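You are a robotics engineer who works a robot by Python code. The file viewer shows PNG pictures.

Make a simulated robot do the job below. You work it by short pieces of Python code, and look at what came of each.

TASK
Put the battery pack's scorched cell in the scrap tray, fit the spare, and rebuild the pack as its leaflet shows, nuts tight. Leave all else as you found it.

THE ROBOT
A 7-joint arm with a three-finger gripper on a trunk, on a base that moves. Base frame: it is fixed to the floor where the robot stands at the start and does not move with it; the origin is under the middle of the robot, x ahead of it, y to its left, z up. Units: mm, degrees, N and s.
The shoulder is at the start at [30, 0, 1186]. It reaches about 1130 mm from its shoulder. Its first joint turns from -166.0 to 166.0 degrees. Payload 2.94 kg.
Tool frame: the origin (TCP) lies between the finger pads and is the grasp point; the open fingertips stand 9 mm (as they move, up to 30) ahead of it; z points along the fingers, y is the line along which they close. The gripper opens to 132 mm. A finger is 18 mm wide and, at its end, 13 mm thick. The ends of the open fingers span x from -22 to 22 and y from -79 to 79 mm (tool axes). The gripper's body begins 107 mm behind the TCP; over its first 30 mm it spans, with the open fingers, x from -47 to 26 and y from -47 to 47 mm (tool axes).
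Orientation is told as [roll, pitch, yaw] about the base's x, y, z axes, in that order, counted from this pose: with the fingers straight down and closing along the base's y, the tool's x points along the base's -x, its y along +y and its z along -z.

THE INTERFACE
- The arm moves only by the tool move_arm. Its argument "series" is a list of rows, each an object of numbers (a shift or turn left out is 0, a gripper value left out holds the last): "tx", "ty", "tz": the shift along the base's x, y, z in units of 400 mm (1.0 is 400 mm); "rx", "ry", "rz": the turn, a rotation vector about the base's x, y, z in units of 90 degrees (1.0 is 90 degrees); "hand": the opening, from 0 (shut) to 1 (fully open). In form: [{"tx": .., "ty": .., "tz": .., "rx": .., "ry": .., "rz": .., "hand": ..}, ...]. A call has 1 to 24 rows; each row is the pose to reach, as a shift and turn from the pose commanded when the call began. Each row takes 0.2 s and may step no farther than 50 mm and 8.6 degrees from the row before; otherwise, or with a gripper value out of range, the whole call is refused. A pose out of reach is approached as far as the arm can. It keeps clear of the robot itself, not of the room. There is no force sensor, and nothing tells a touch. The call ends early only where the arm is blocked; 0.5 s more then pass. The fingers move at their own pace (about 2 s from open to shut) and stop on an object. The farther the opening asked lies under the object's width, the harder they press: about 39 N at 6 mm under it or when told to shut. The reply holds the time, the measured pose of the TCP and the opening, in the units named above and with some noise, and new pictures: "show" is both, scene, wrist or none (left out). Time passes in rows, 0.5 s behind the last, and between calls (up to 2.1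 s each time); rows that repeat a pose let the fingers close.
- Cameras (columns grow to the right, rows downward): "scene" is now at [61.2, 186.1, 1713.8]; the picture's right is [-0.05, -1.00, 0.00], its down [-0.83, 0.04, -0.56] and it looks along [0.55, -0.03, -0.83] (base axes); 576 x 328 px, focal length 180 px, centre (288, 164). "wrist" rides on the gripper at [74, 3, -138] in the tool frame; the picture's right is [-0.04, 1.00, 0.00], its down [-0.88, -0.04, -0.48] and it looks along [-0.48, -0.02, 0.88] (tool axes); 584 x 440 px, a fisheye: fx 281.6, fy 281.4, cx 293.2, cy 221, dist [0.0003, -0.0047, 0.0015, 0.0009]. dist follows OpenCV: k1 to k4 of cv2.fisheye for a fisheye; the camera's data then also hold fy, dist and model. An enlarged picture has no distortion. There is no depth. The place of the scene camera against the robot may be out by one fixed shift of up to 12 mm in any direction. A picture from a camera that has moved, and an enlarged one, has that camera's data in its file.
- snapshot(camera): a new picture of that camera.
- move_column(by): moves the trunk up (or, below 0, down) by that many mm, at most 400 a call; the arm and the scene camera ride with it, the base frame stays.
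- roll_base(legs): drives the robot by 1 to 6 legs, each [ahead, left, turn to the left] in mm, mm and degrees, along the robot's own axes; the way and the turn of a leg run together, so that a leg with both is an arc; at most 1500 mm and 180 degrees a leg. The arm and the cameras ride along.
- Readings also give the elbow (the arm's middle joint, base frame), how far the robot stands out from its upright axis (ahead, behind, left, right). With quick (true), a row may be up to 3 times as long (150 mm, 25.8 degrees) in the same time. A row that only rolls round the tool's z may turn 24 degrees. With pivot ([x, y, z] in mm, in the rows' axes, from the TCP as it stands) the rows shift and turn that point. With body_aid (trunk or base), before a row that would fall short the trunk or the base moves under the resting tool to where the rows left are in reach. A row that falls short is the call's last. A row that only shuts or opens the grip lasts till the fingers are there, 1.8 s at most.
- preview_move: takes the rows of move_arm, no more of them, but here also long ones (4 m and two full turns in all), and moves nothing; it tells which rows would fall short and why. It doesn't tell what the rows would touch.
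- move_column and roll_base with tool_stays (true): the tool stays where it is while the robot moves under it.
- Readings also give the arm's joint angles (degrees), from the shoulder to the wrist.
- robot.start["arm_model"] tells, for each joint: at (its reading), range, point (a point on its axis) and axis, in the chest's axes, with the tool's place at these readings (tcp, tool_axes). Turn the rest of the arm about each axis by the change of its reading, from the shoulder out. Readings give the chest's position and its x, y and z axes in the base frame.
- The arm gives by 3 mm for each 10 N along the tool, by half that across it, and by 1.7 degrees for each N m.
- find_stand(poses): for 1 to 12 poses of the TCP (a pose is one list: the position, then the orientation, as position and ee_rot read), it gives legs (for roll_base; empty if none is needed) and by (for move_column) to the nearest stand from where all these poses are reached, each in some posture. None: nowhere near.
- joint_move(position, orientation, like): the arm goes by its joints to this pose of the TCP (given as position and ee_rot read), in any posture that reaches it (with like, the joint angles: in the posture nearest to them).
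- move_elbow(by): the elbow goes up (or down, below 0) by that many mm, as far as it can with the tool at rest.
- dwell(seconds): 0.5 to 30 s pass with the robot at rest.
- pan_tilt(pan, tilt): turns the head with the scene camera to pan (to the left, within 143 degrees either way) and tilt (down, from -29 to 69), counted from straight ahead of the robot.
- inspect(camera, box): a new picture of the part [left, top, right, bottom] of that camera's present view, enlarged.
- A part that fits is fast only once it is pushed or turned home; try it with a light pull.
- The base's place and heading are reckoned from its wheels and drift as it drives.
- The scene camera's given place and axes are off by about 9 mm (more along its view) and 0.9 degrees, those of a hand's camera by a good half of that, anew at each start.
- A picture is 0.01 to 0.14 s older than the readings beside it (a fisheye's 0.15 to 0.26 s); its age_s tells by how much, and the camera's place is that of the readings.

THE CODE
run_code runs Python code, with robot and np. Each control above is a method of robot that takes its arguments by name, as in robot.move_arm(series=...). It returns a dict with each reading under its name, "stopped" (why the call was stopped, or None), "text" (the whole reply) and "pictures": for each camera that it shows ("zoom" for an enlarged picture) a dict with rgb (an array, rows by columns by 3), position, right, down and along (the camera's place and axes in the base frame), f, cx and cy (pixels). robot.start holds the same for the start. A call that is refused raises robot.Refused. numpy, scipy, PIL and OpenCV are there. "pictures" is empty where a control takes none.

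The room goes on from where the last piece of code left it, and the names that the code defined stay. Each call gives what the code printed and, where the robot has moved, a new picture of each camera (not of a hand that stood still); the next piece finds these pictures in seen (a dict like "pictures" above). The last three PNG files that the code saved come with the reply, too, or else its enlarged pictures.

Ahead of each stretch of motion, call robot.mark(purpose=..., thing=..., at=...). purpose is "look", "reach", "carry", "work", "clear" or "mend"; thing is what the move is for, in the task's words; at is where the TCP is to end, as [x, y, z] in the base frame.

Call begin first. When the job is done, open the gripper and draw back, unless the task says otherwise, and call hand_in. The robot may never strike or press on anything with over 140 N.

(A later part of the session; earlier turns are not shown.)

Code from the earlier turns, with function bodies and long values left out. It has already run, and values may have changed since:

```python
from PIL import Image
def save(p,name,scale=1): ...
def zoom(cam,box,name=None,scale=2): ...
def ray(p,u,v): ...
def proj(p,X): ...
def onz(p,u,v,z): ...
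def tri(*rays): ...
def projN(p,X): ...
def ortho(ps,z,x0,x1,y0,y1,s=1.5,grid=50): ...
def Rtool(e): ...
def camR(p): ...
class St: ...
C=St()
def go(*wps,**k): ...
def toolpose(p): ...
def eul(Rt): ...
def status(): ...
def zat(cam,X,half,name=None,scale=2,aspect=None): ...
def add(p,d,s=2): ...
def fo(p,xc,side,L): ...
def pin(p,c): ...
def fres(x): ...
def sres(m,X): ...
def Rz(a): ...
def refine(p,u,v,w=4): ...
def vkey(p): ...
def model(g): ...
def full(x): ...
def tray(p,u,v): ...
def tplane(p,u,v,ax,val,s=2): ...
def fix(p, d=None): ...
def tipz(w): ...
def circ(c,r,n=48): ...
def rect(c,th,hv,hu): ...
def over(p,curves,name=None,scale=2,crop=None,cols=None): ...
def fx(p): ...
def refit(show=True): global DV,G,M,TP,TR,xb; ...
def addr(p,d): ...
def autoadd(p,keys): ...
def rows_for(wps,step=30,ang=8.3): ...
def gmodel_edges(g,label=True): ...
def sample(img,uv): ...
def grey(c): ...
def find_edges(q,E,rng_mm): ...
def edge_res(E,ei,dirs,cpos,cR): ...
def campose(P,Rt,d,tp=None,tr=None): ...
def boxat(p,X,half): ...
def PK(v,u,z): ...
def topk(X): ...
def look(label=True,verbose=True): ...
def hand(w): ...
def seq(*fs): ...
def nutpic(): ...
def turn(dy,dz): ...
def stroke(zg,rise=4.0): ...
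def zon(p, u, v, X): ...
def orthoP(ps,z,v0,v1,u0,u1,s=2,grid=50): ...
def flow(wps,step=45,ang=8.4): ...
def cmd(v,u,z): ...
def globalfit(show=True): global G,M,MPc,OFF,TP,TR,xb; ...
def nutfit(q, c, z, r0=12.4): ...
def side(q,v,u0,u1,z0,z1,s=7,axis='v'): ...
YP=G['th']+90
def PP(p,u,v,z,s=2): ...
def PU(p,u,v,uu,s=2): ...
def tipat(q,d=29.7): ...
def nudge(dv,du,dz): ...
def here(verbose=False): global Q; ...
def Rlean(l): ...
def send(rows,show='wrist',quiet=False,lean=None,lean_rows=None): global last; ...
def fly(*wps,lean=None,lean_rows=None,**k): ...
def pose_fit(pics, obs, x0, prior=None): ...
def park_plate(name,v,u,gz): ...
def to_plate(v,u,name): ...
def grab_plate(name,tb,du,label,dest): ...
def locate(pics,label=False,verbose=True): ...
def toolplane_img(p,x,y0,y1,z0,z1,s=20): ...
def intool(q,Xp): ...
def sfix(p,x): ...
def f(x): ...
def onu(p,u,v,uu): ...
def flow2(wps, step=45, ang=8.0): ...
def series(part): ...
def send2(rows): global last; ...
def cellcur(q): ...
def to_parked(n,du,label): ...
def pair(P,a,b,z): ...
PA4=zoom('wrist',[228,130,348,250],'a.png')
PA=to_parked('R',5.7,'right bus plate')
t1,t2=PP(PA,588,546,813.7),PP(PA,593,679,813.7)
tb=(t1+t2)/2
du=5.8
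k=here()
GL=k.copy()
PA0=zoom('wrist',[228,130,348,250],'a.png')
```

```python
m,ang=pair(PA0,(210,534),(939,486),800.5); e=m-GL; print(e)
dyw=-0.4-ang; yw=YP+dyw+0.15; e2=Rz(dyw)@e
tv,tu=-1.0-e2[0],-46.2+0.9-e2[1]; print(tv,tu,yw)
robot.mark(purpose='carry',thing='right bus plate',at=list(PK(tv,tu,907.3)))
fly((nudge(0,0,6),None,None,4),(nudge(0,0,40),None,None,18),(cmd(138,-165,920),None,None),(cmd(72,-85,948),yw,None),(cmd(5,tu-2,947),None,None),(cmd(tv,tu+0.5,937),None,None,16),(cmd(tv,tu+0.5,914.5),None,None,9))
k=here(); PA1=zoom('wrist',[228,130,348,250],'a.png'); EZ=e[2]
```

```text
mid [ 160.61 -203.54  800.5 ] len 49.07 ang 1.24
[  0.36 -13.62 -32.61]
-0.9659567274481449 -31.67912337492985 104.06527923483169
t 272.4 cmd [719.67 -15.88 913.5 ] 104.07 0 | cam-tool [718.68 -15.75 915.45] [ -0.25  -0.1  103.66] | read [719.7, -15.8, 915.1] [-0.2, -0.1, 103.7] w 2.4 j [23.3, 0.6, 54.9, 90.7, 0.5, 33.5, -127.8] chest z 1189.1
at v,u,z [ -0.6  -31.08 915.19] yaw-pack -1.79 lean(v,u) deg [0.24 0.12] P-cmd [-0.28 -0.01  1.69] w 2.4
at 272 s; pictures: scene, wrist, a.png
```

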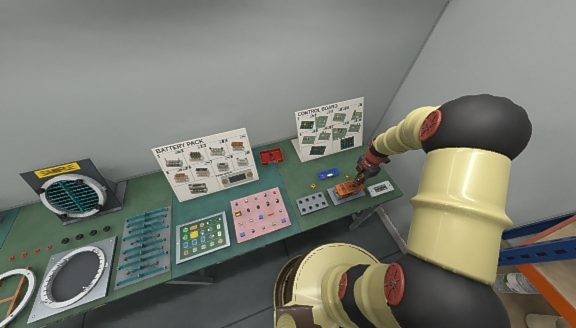

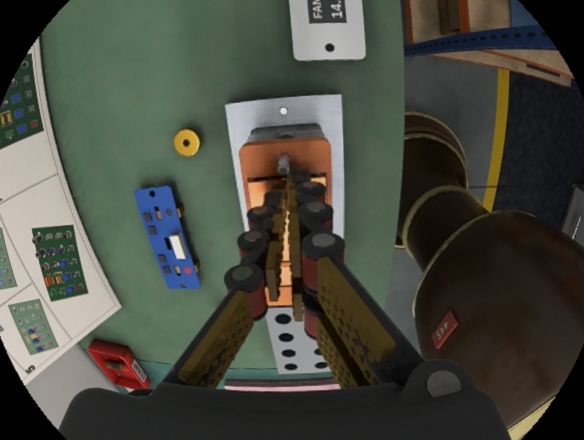

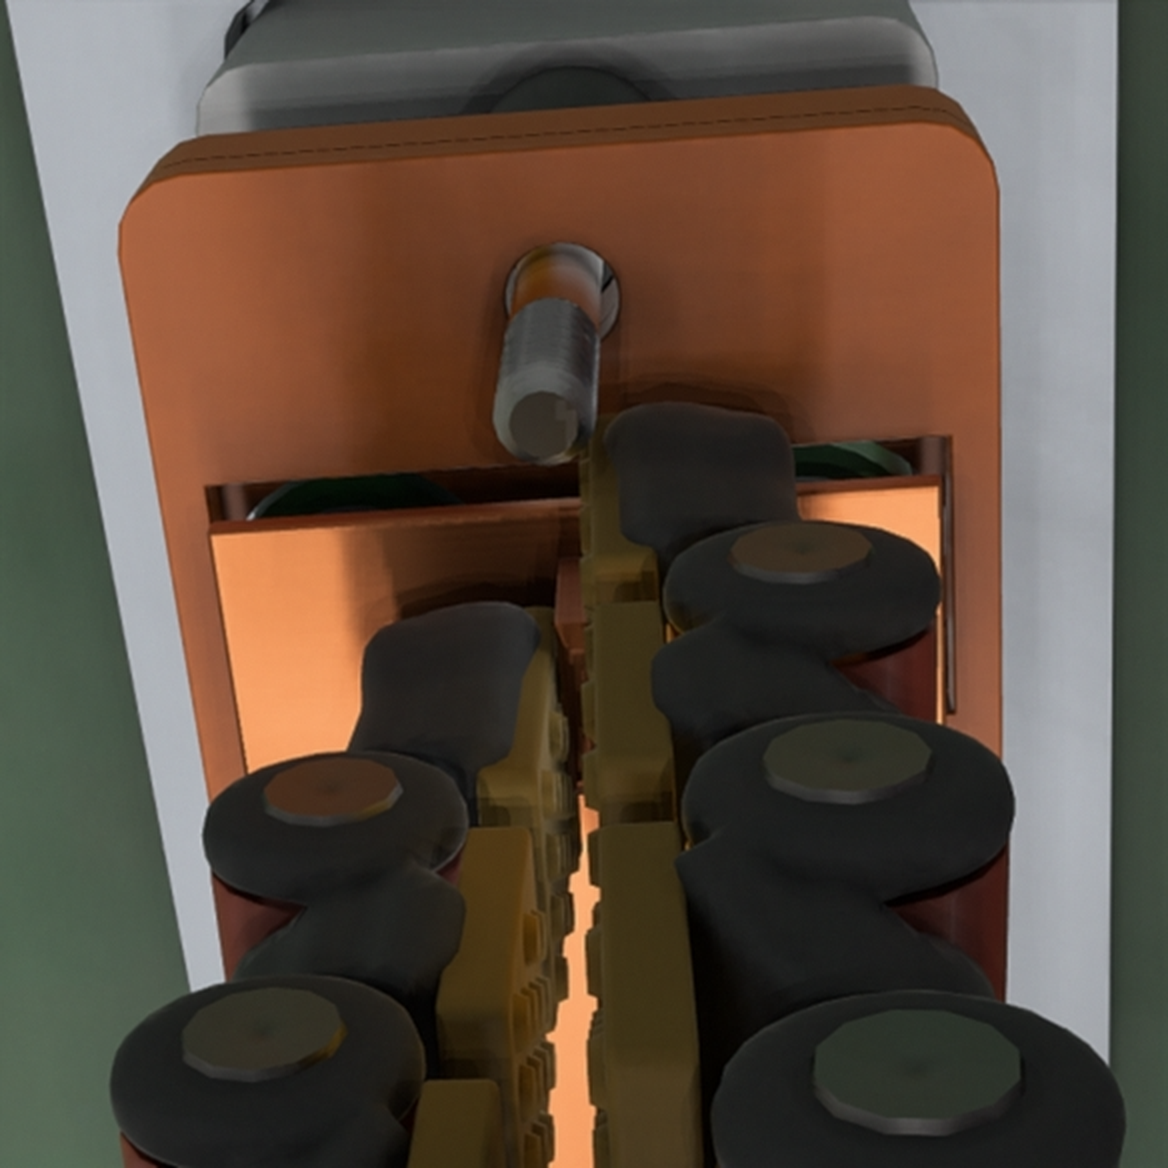

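```python
m,a1=pair(PA1,(210,535),(939,487),k[2]+EZ); p,a2=pair(PA1,(205,487),(952,436),877.8)
dv=p[0]-m[0]; du=p[1]+1.0-m[1]; print(dv,du,a2-a1)
if abs(dv)<1.2 and abs(du)<1.2 and abs(a2-a1)<1:
    fly((nudge(dv,du,-2),C.yaw+(a2-a1),None,2),(nudge(dv,du,-7.0),None,None,2.3))
    k=here(); PA2=zoom('wrist',[228,130,348,250],'a.png')
```

```text
mid [ -0.64 -44.67 882.59] len 49.09 ang -0.52
mid [ -0.95 -46.47 877.8 ] len 51.27 ang -0.42
-0.3118438287961034 -0.800316825183252 0.10369250567986349
t 273.9 cmd [719.58 -16.73 906.5 ] 104.17 0 | cam-tool [719.96 -16.17 909.62] [ -0.29  -0.01 103.71] | read [720.3, -16.2, 909.0] [-0.2, -0.1, 103.7] w 2.4 j [23.2, 0.4, 56.8, 89.2, 0.4, 33.3, -127.7] chest z 1189.2
at v,u,z [ -0.61 -30.81 908.93] yaw-pack -1.81 lean(v,u) deg [0.26 0.03] P-cmd [-0.27  1.11  2.43] w 2.4
at 274 s; pictures: scene, wrist, a.png
```

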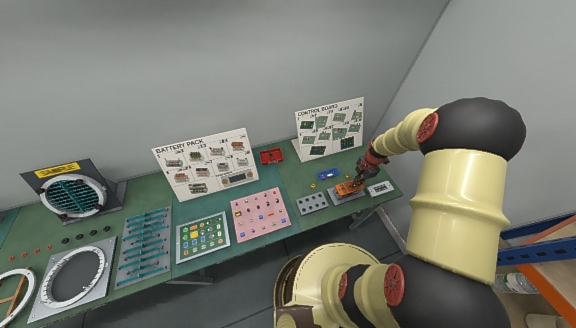

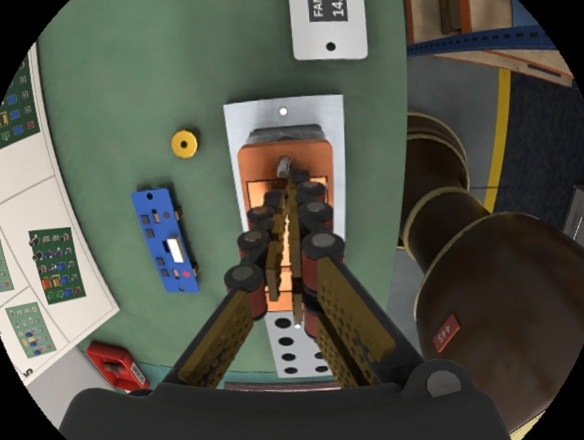

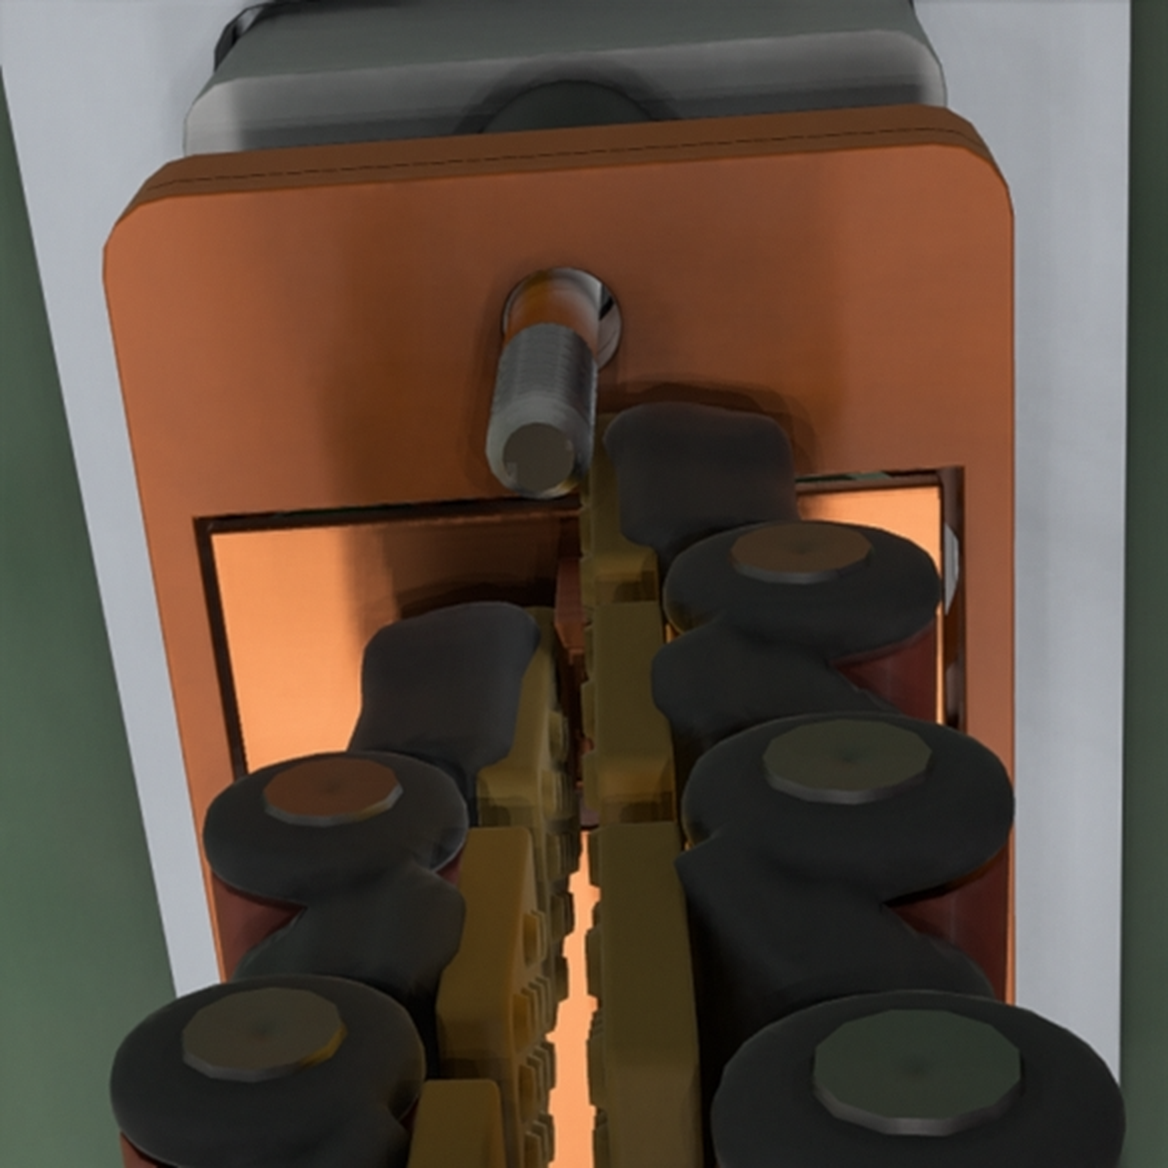

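```python
robot.mark(purpose='clear',thing='right bus plate',at=list(C.p+[0,0,35]))
send([(C.p+[0,0,0.5],C.yaw,13)]*3,quiet=True); k=here(); PA4=zoom('wrist',[228,130,348,250],'b.png')
robot.mark(purpose='reach',thing='board',at=list(PK(136.5,38.3,839.5)))
fly((np.r_[C.p[:2],942],None,None,16),(cmd(70,5,940),YP,45),(cmd(130,36,900),None,58),(cmd(136.5,38.3,880),None,None,25),(cmd(136.5,38.3,853),None,None,15))
k=here(); PB=zoom('wrist',[188,70,388,330],'a.png')
```

```text
at v,u,z [ -0.6  -31.36 908.08] yaw-pack -1.29 lean(v,u) deg [0.22 0.13] P-cmd [-0.11  0.58  1.08] w 12.7
t 278.2 cmd [833.46  87.93 852.  ] 105.56 58 | cam-tool [831.7   89.88 853.08] [  0.03   0.02 105.14] | read [833.9, 89.9, 852.8] [0.2, 0.2, 105.1] w 58.0 j [8.4, 15.9, 54.7, 74.7, -0.1, 34.6, -114.0] chest z 1189.5
at v,u,z [137.24  39.42 852.98] yaw-pack -0.34 lean(v,u) deg [-0.05 -0.03] P-cmd [-0.19  1.08  0.98] w 58.0
at 278 s; pictures: scene, wrist, b.png, a.png
```

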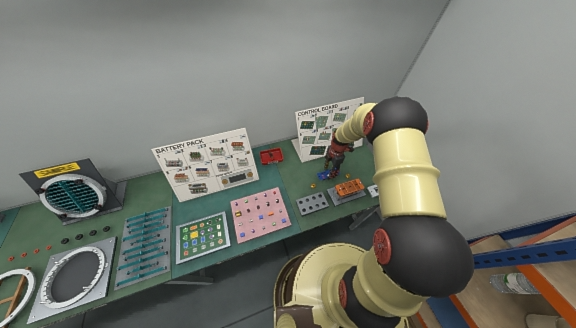

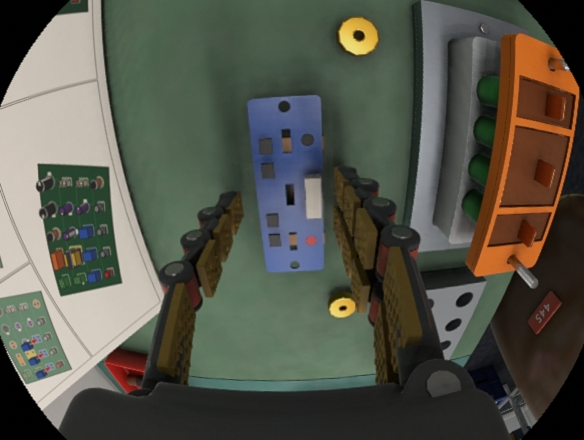

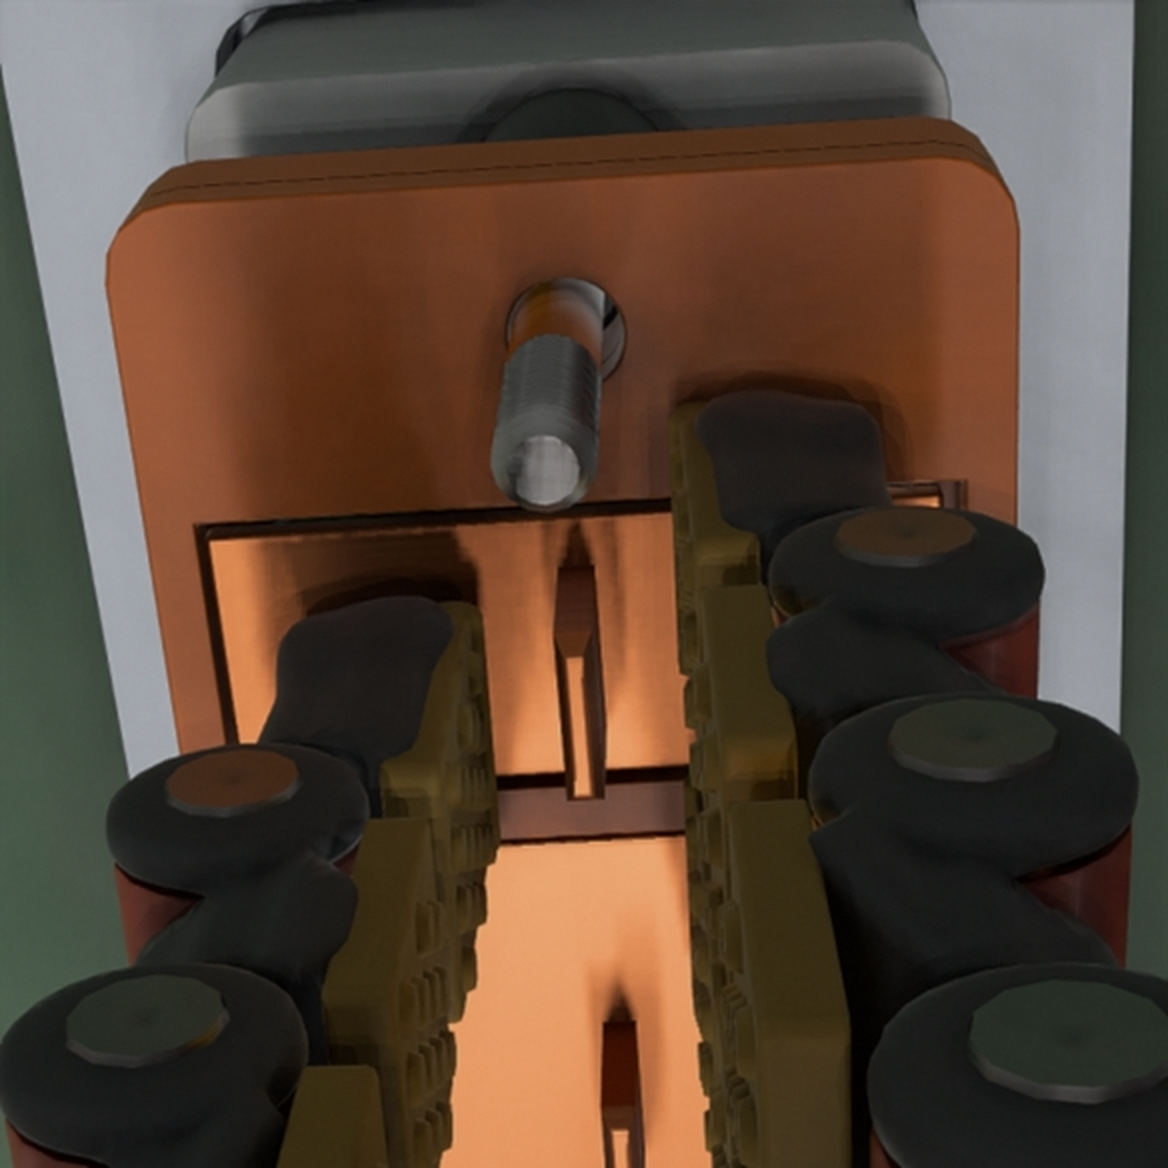

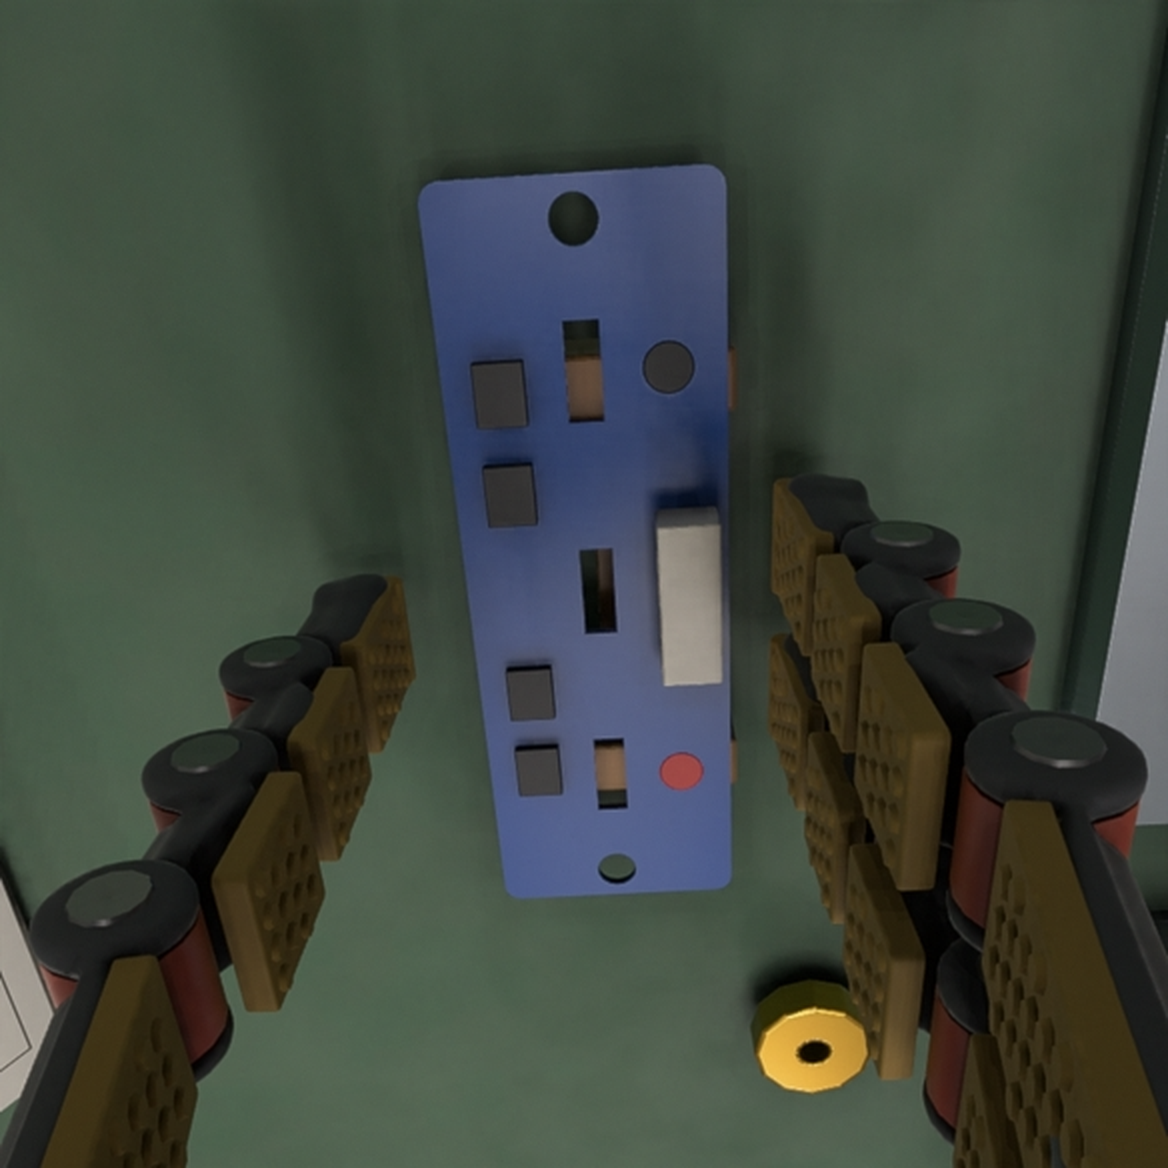

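```python
print('R tab',PP(PA4,574,657,888.7),PP(PA4,583,795,888.7),'stud R',PP(PA4,546,470,903.7))
h1,h2=PP(PB,573.5,218.5,812.8),PP(PB,616.5,868,812.8); print(h1,h2,(h1+h2)/2,np.linalg.norm(h1-h2),np.degrees(np.arctan2(-(h2[0]-h1[0]),h2[1]-h1[1])))
for px in [(421,215),(504,880),(727,190),(731,870),(733,352),(733,408),(735,740),(735,782)]: print(px,PP(PB,*px,812.8 if px[0]<732 else 811.2).round(1))
for px in [(581,320),(586,421),(596,549),(601,632),(609,740),(613,808)]: print(px,PP(PB,*px,812.8).round(1))
z=zoom('wrist',[200,150,380,300],'b.png')
```

```text
R tab [ -0.53 -39.99 888.7 ] [ -0.32 -30.21 888.7 ] stud R [ -0.78 -57.65 903.7 ]
[135.98 -19.5  812.8 ] [135.72  97.52 812.8 ] [135.85  39.01 812.8 ] 117.0146697279087 0.1254209618030928
(421, 215) [158.  -21.2 812.8]
(504, 880) [157.9  99.2 812.8]
(727, 190) [113.7 -22.1 812.8]
(731, 870) [113.4  99.2 812.8]
(733, 352) [112.7   1.  811.2]
(733, 408) [112.7   9.6 811.2]
(735, 740) [112.4  70.7 811.2]
(735, 782) [112.4  79.9 811.2]
(581, 320) [135.8  -5.3 812.8]
(586, 421) [136.1  10.  812.8]
(596, 549) [135.8  31.4 812.8]
(601, 632) [135.8  46.7 812.8]
(609, 740) [135.6  68.5 812.8]
(613, 808) [135.7  83.4 812.8]
at 278 s; pictures: b.png
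```

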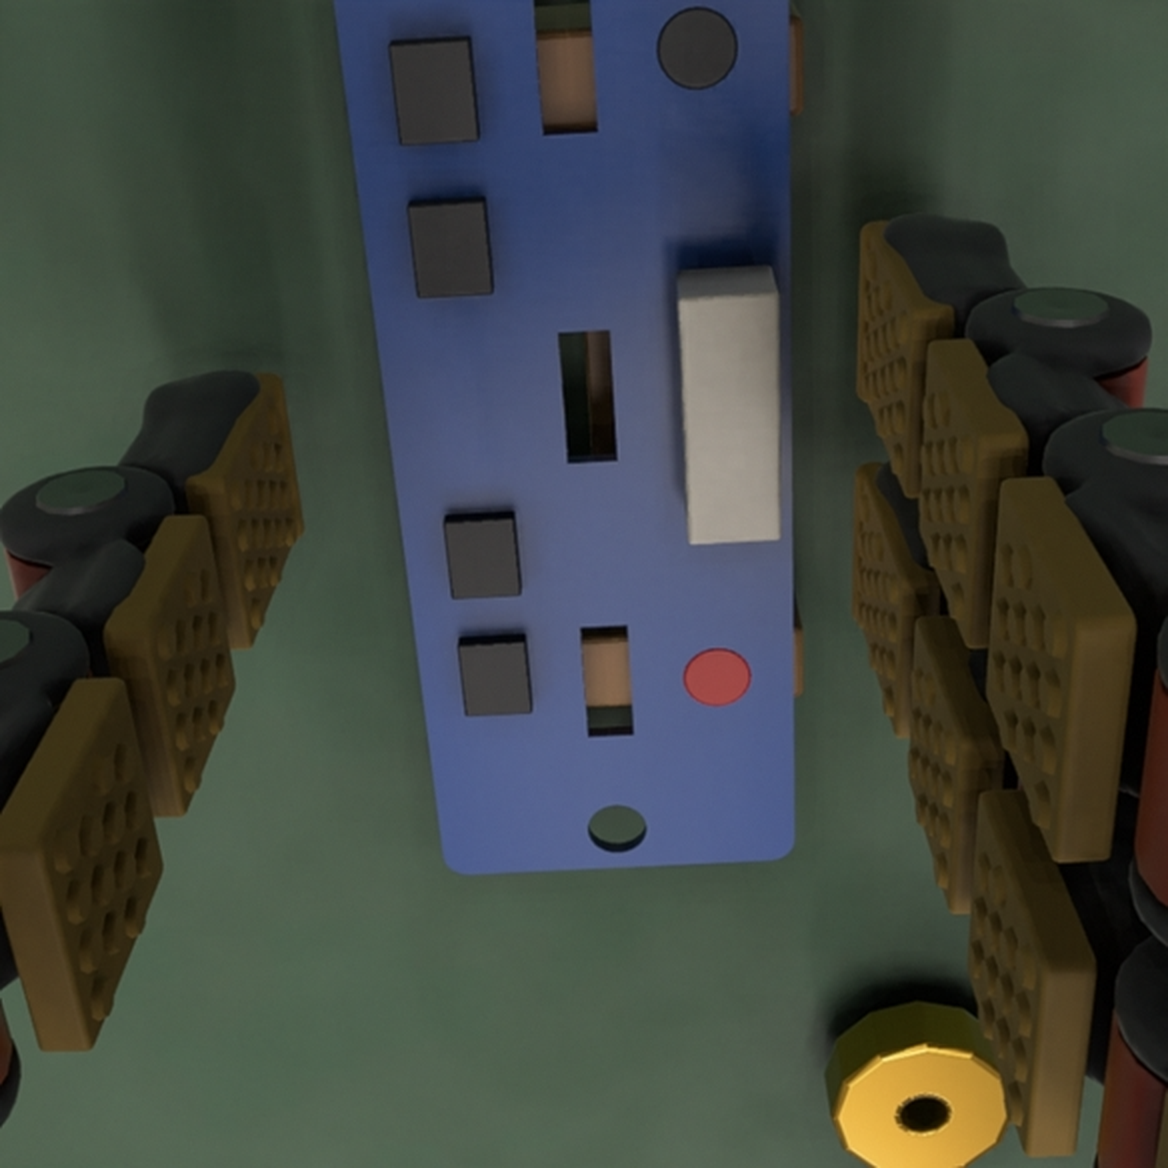

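```python
k=topk(Q['P']); dv,du=135.8-k[0],39.0-k[1]
fly((nudge(dv,du,-4),YP+0.3,54),(nudge(dv,du,839.5-k[2]),None,52,6))
k=here()
send(hand(39),quiet=True); k=here(); GB=k.copy(); QB=Q; PB0=zoom('wrist',[188,70,388,330],'a.png')
```

```text
t 280.1 cmd [832.19  87.14 838.52] 105.86 52 | cam-tool [830.62  87.65 838.41] [  0.32   0.06 105.58] | read [831.2, 88.2, 838.3] [0.2, 0.1, 105.7] w 52.1 j [8.6, 17.1, 55.2, 74.1, -0.2, 33.4, -114.6] chest z 1189.5
at v,u,z [134.76  38.3  838.63] yaw-pack 0.14 lean(v,u) deg [-0.2  -0.07] P-cmd [-1.    0.12  0.11] w 52.1
at v,u,z [135.4   37.63 839.38] yaw-pack 0.14 lean(v,u) deg [-0.05 -0.11] P-cmd [-0.2  -0.35  0.86] w 43.3
at 281 s; pictures: scene, wrist, a.png
```

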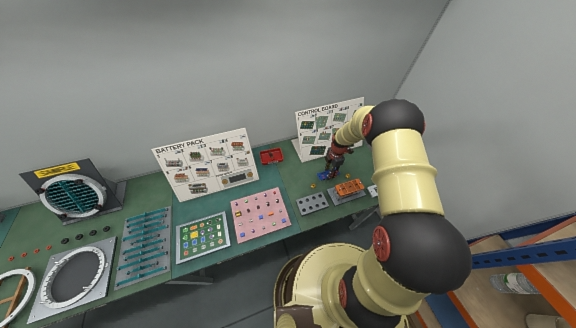

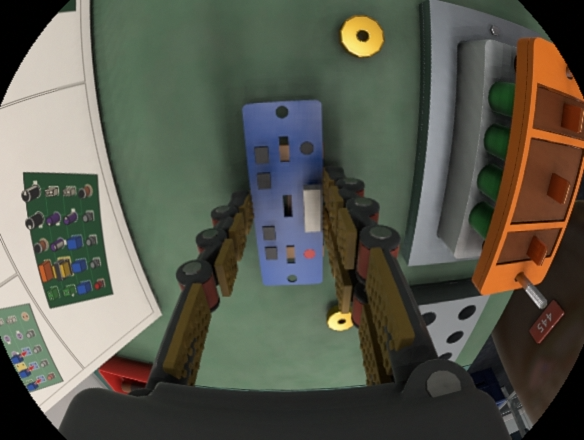

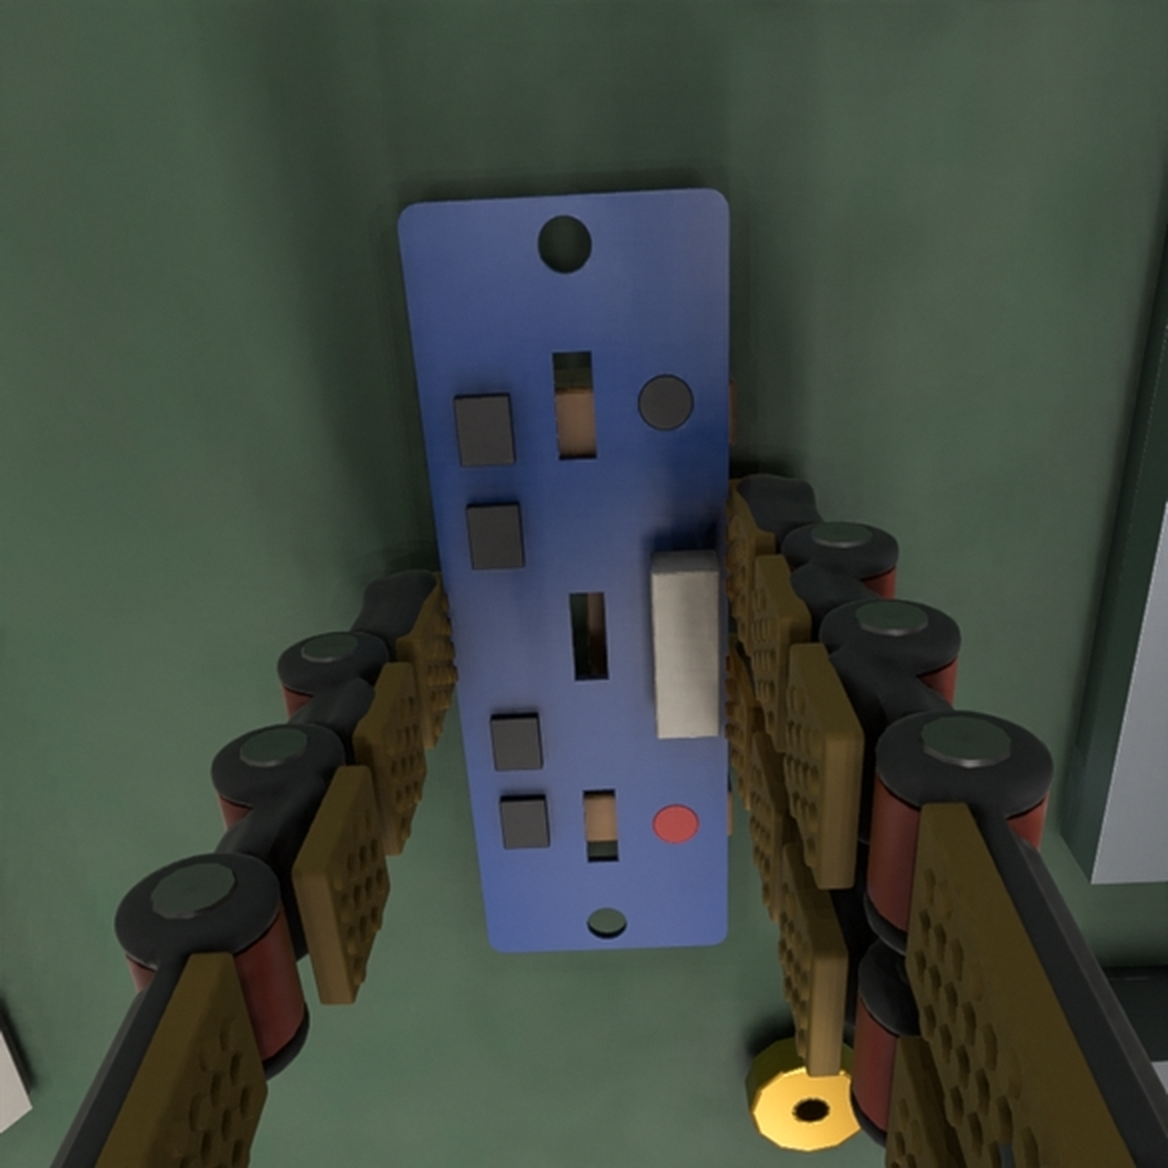

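```python
HB=[PP(PB0,564.5,244,812.8),PP(PB0,606.5,922.5,812.8)]; print(HB,np.linalg.norm(HB[0]-HB[1])); HT=[intool(QB,h) for h in HB]; print(HT)
robot.mark(purpose='carry',thing='board',at=list(PK(-0.3,-1,908.5)))
fly((nudge(0,0,4),None,None,3),(nudge(0,0,18),None,None,9))
k=here(); PB1=zoom('wrist',[188,70,388,330],'a.png')
```

```text
[array([135.6 , -19.35, 812.8 ]), array([135.43,  97.72, 812.8 ])] 117.06661283430064
[array([56.93, -0.08, 26.69]), array([-60.14,  -0.2 ,  26.47])]
t 282.4 cmd [832.19  87.14 856.52] 105.86 39 | cam-tool [829.52  87.35 857.32] [  0.13   0.06 105.69] | read [831.5, 87.6, 856.7] [0.2, 0.1, 105.8] w 43.3 j [8.6, 15.3, 54.6, 75.2, -0.2, 34.8, -114.5] chest z 1189.5
at v,u,z [134.22  38.09 856.97] yaw-pack 0.13 lean(v,u) deg [-0.08 -0.12] P-cmd [-1.46 -0.23  0.45] w 43.3
at 282 s; pictures: scene, wrist, a.png
```

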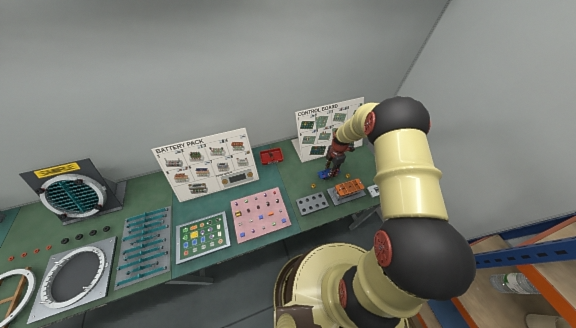

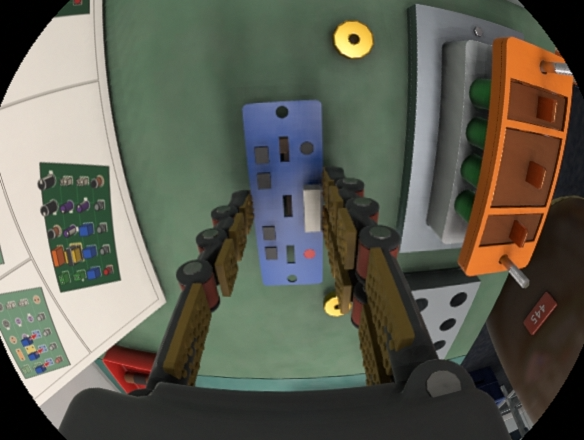

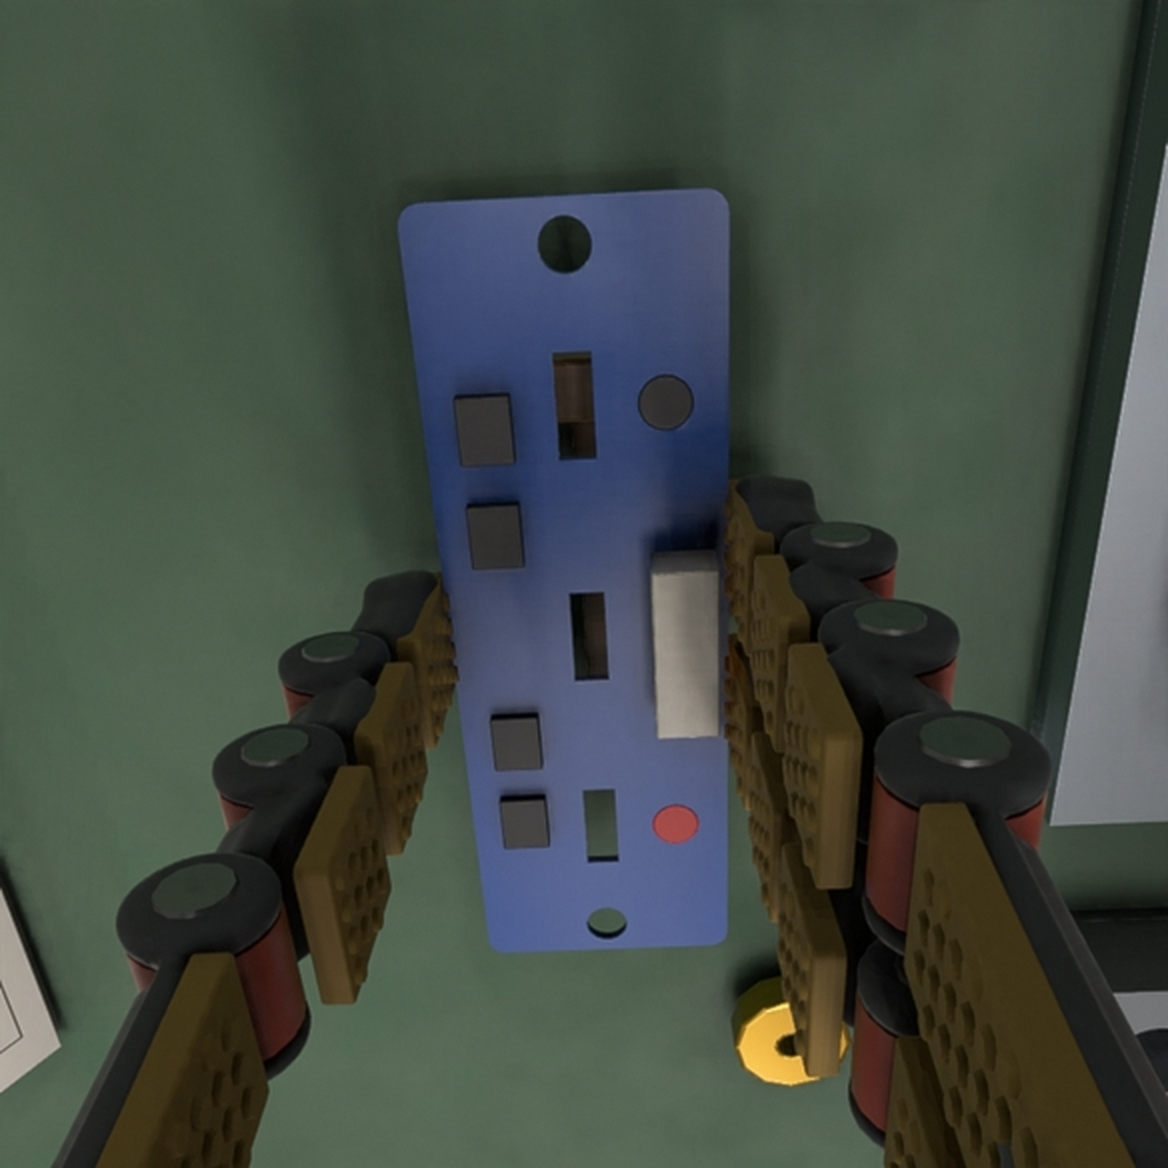

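```python
fly((nudge(0,0,25),None,None,16),(cmd(118,33,925),None,None,32),(cmd(65,15,950),YP-0.15,None,36),(cmd(6,-0.5,950),None,None,30),(cmd(-0.35,-1.4,944),None,None,10),(cmd(-0.35,-1.4,935.5),None,None,5))
k=here(); PB2=zoom('wrist',[188,70,388,330],'a.png')
def holepics(P,px=((564.5,244),(606.5,922.5))):
    out=[]
    sp=robot.snapshot(camera='wrist')['pictures']['wrist']
    for b in ([262,92,302,132],[272,258,312,298]): out.append(zoom('wrist',b))
    Image.fromarray(np.hstack([o['rgb'] for o in out])).resize((584*3,876),Image.BICUBIC).save('b.png'); return out
HP=holepics(PB2); print(HP[0]['rgb'].shape)
```

```text
t 285.3 cmd [712.27  12.98 934.5 ] 105.41 39 | cam-tool [709.57  13.34 934.44] [ -0.04   0.12 105.27] | read [712.0, 12.8, 933.9] [-0.1, 0.0, 105.2] w 43.3 j [20.3, -4.0, 55.8, 93.1, 0.0, 34.8, -126.0] chest z 1188.6
at v,u,z [ -0.67  -2.05 934.85] yaw-pack -0.31 lean(v,u) deg [ 0.08 -0.07] P-cmd [-0.74 -0.91  0.35] w 43.3
(584, 584, 3)
at 285 s; pictures: scene, wrist, a.png, b.png
```

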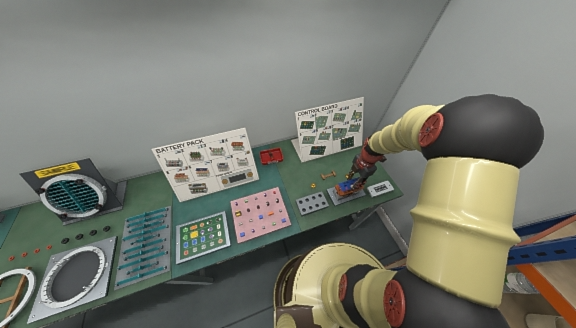

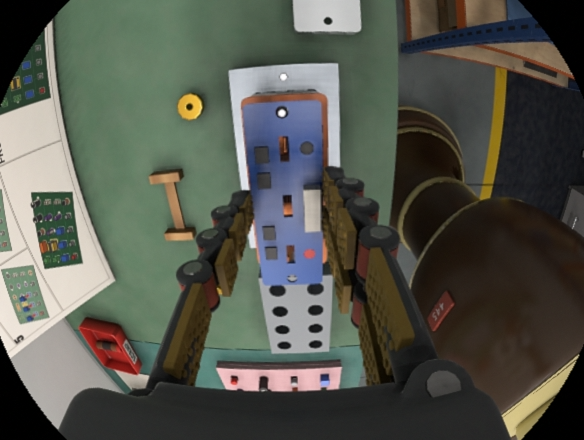

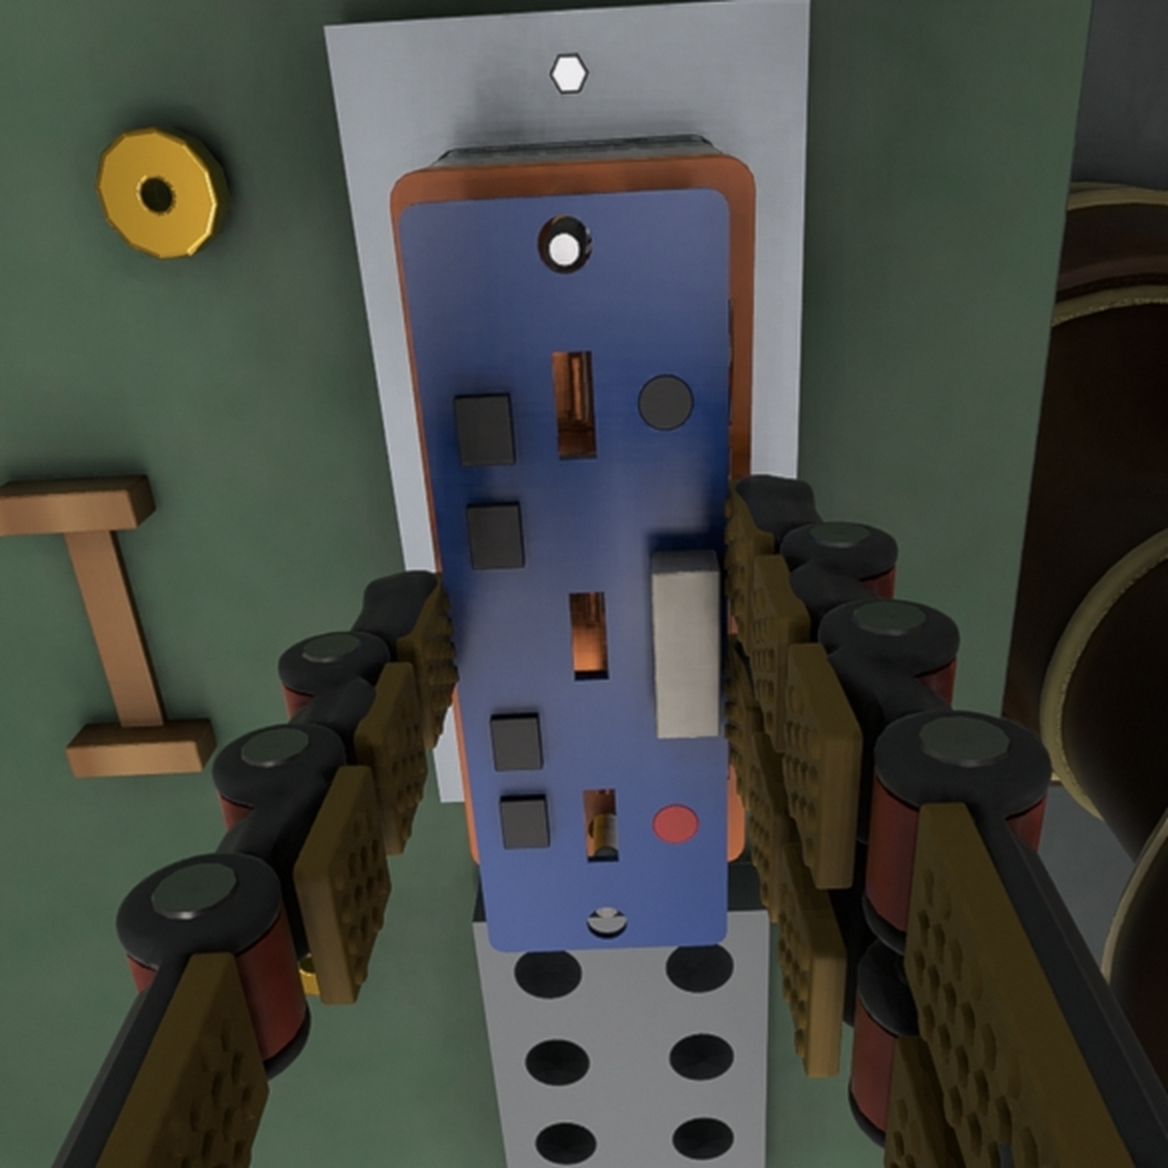

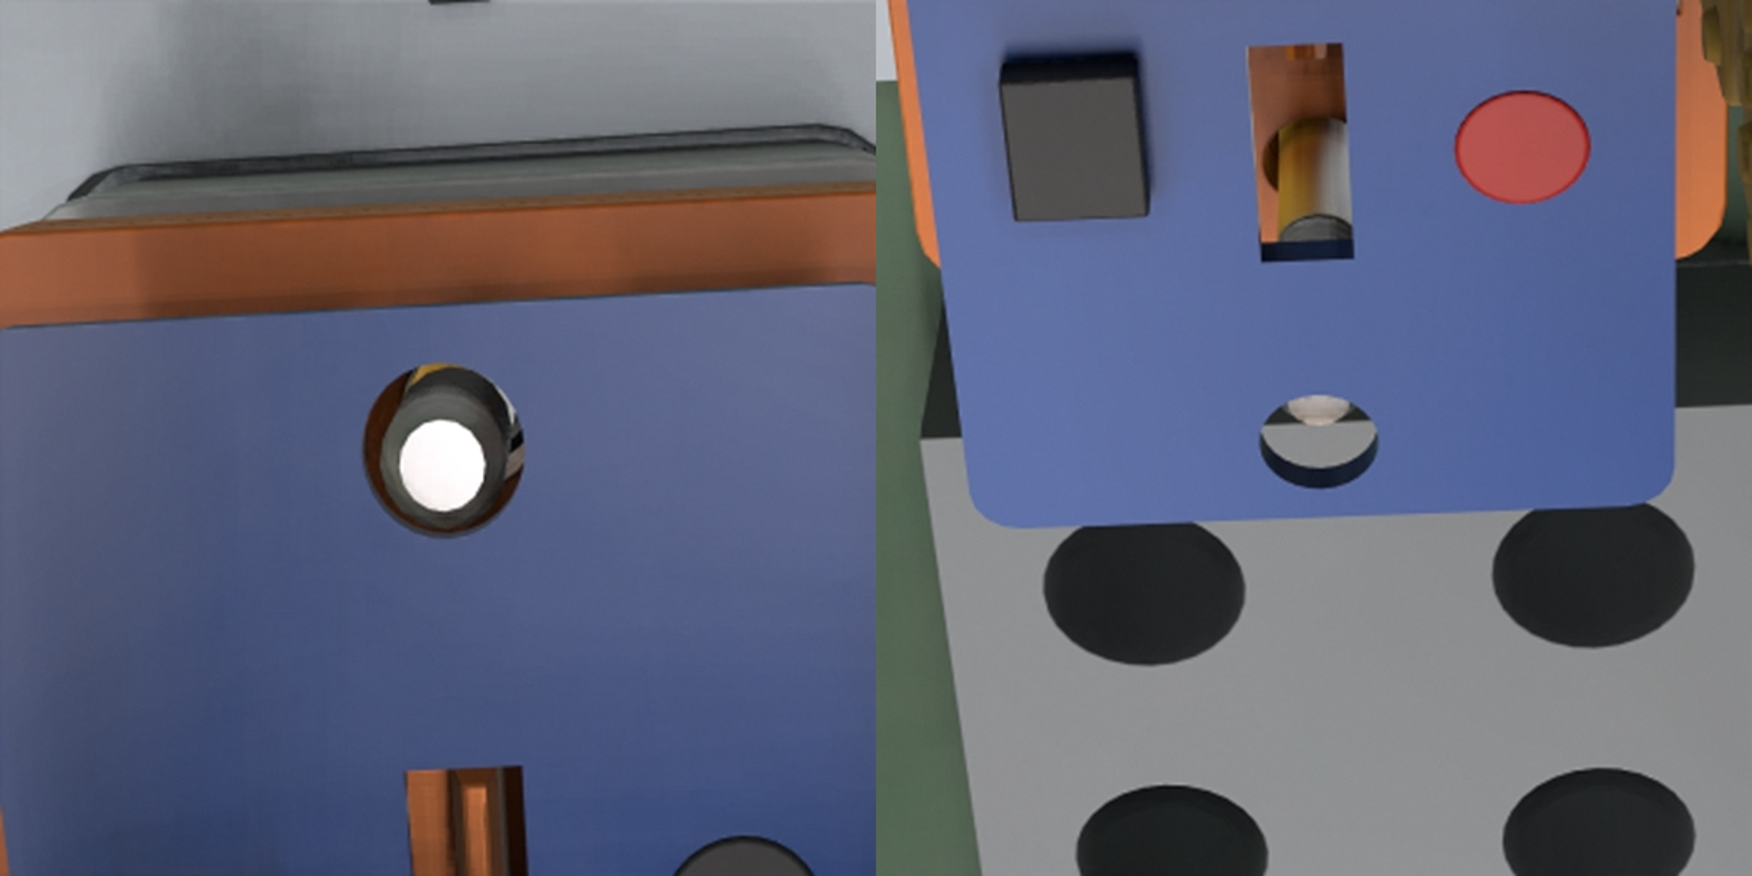

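```python
zb=k[2]-26.58
hr=PP(HP[0],443.5,450.5,zb,1.5); sr=PP(HP[0],442.5,465.5,903.7,1.5)
hl=PP(HP[1],1319-876,441.5,zb,1.5); sl=PP(HP[1],1318.5-876,425,903.7,1.5)-[0,2,0]
print(hr,sr,sr-hr); print(hl,sl,sl-hl)
```

```text
[ -0.87 -58.98 908.27] [ -0.57 -57.86 903.7 ] [ 0.3   1.12 -4.57]
[ -0.18  58.24 908.27] [  0.   58.7 903.7] [ 0.18  0.46 -4.57]
at 285 s; pictures: none, as the robot has not moved
```

```python
fly((nudge(0.25,0.7,-1.2),None,None,1.5),(nudge(0.25,0.7,-6),None,None,2.4),(nudge(0.25,0.7,-15),None,None,4.5))
k=here(); PB3=zoom('wrist',[188,70,388,330],'a.png'); HP=holepics(PB3)
```

```text
t 286.9 cmd [712.33  13.72 919.5 ] 105.41 39 | cam-tool [712.31  13.63 918.96] [ -0.1    0.11 105.19] | read [712.3, 12.6, 920.3] [0.0, 0.0, 105.2] w 43.3 j [20.2, -3.3, 57.5, 91.9, 0.0, 33.5, -125.8] chest z 1188.6
at v,u,z [  0.25  -1.2  919.7 ] yaw-pack -0.34 lean(v,u) deg [ 0.13 -0.08] P-cmd [-0.12 -0.59  0.2 ] w 43.3
at 287 s; pictures: scene, wrist, a.png, b.png
```

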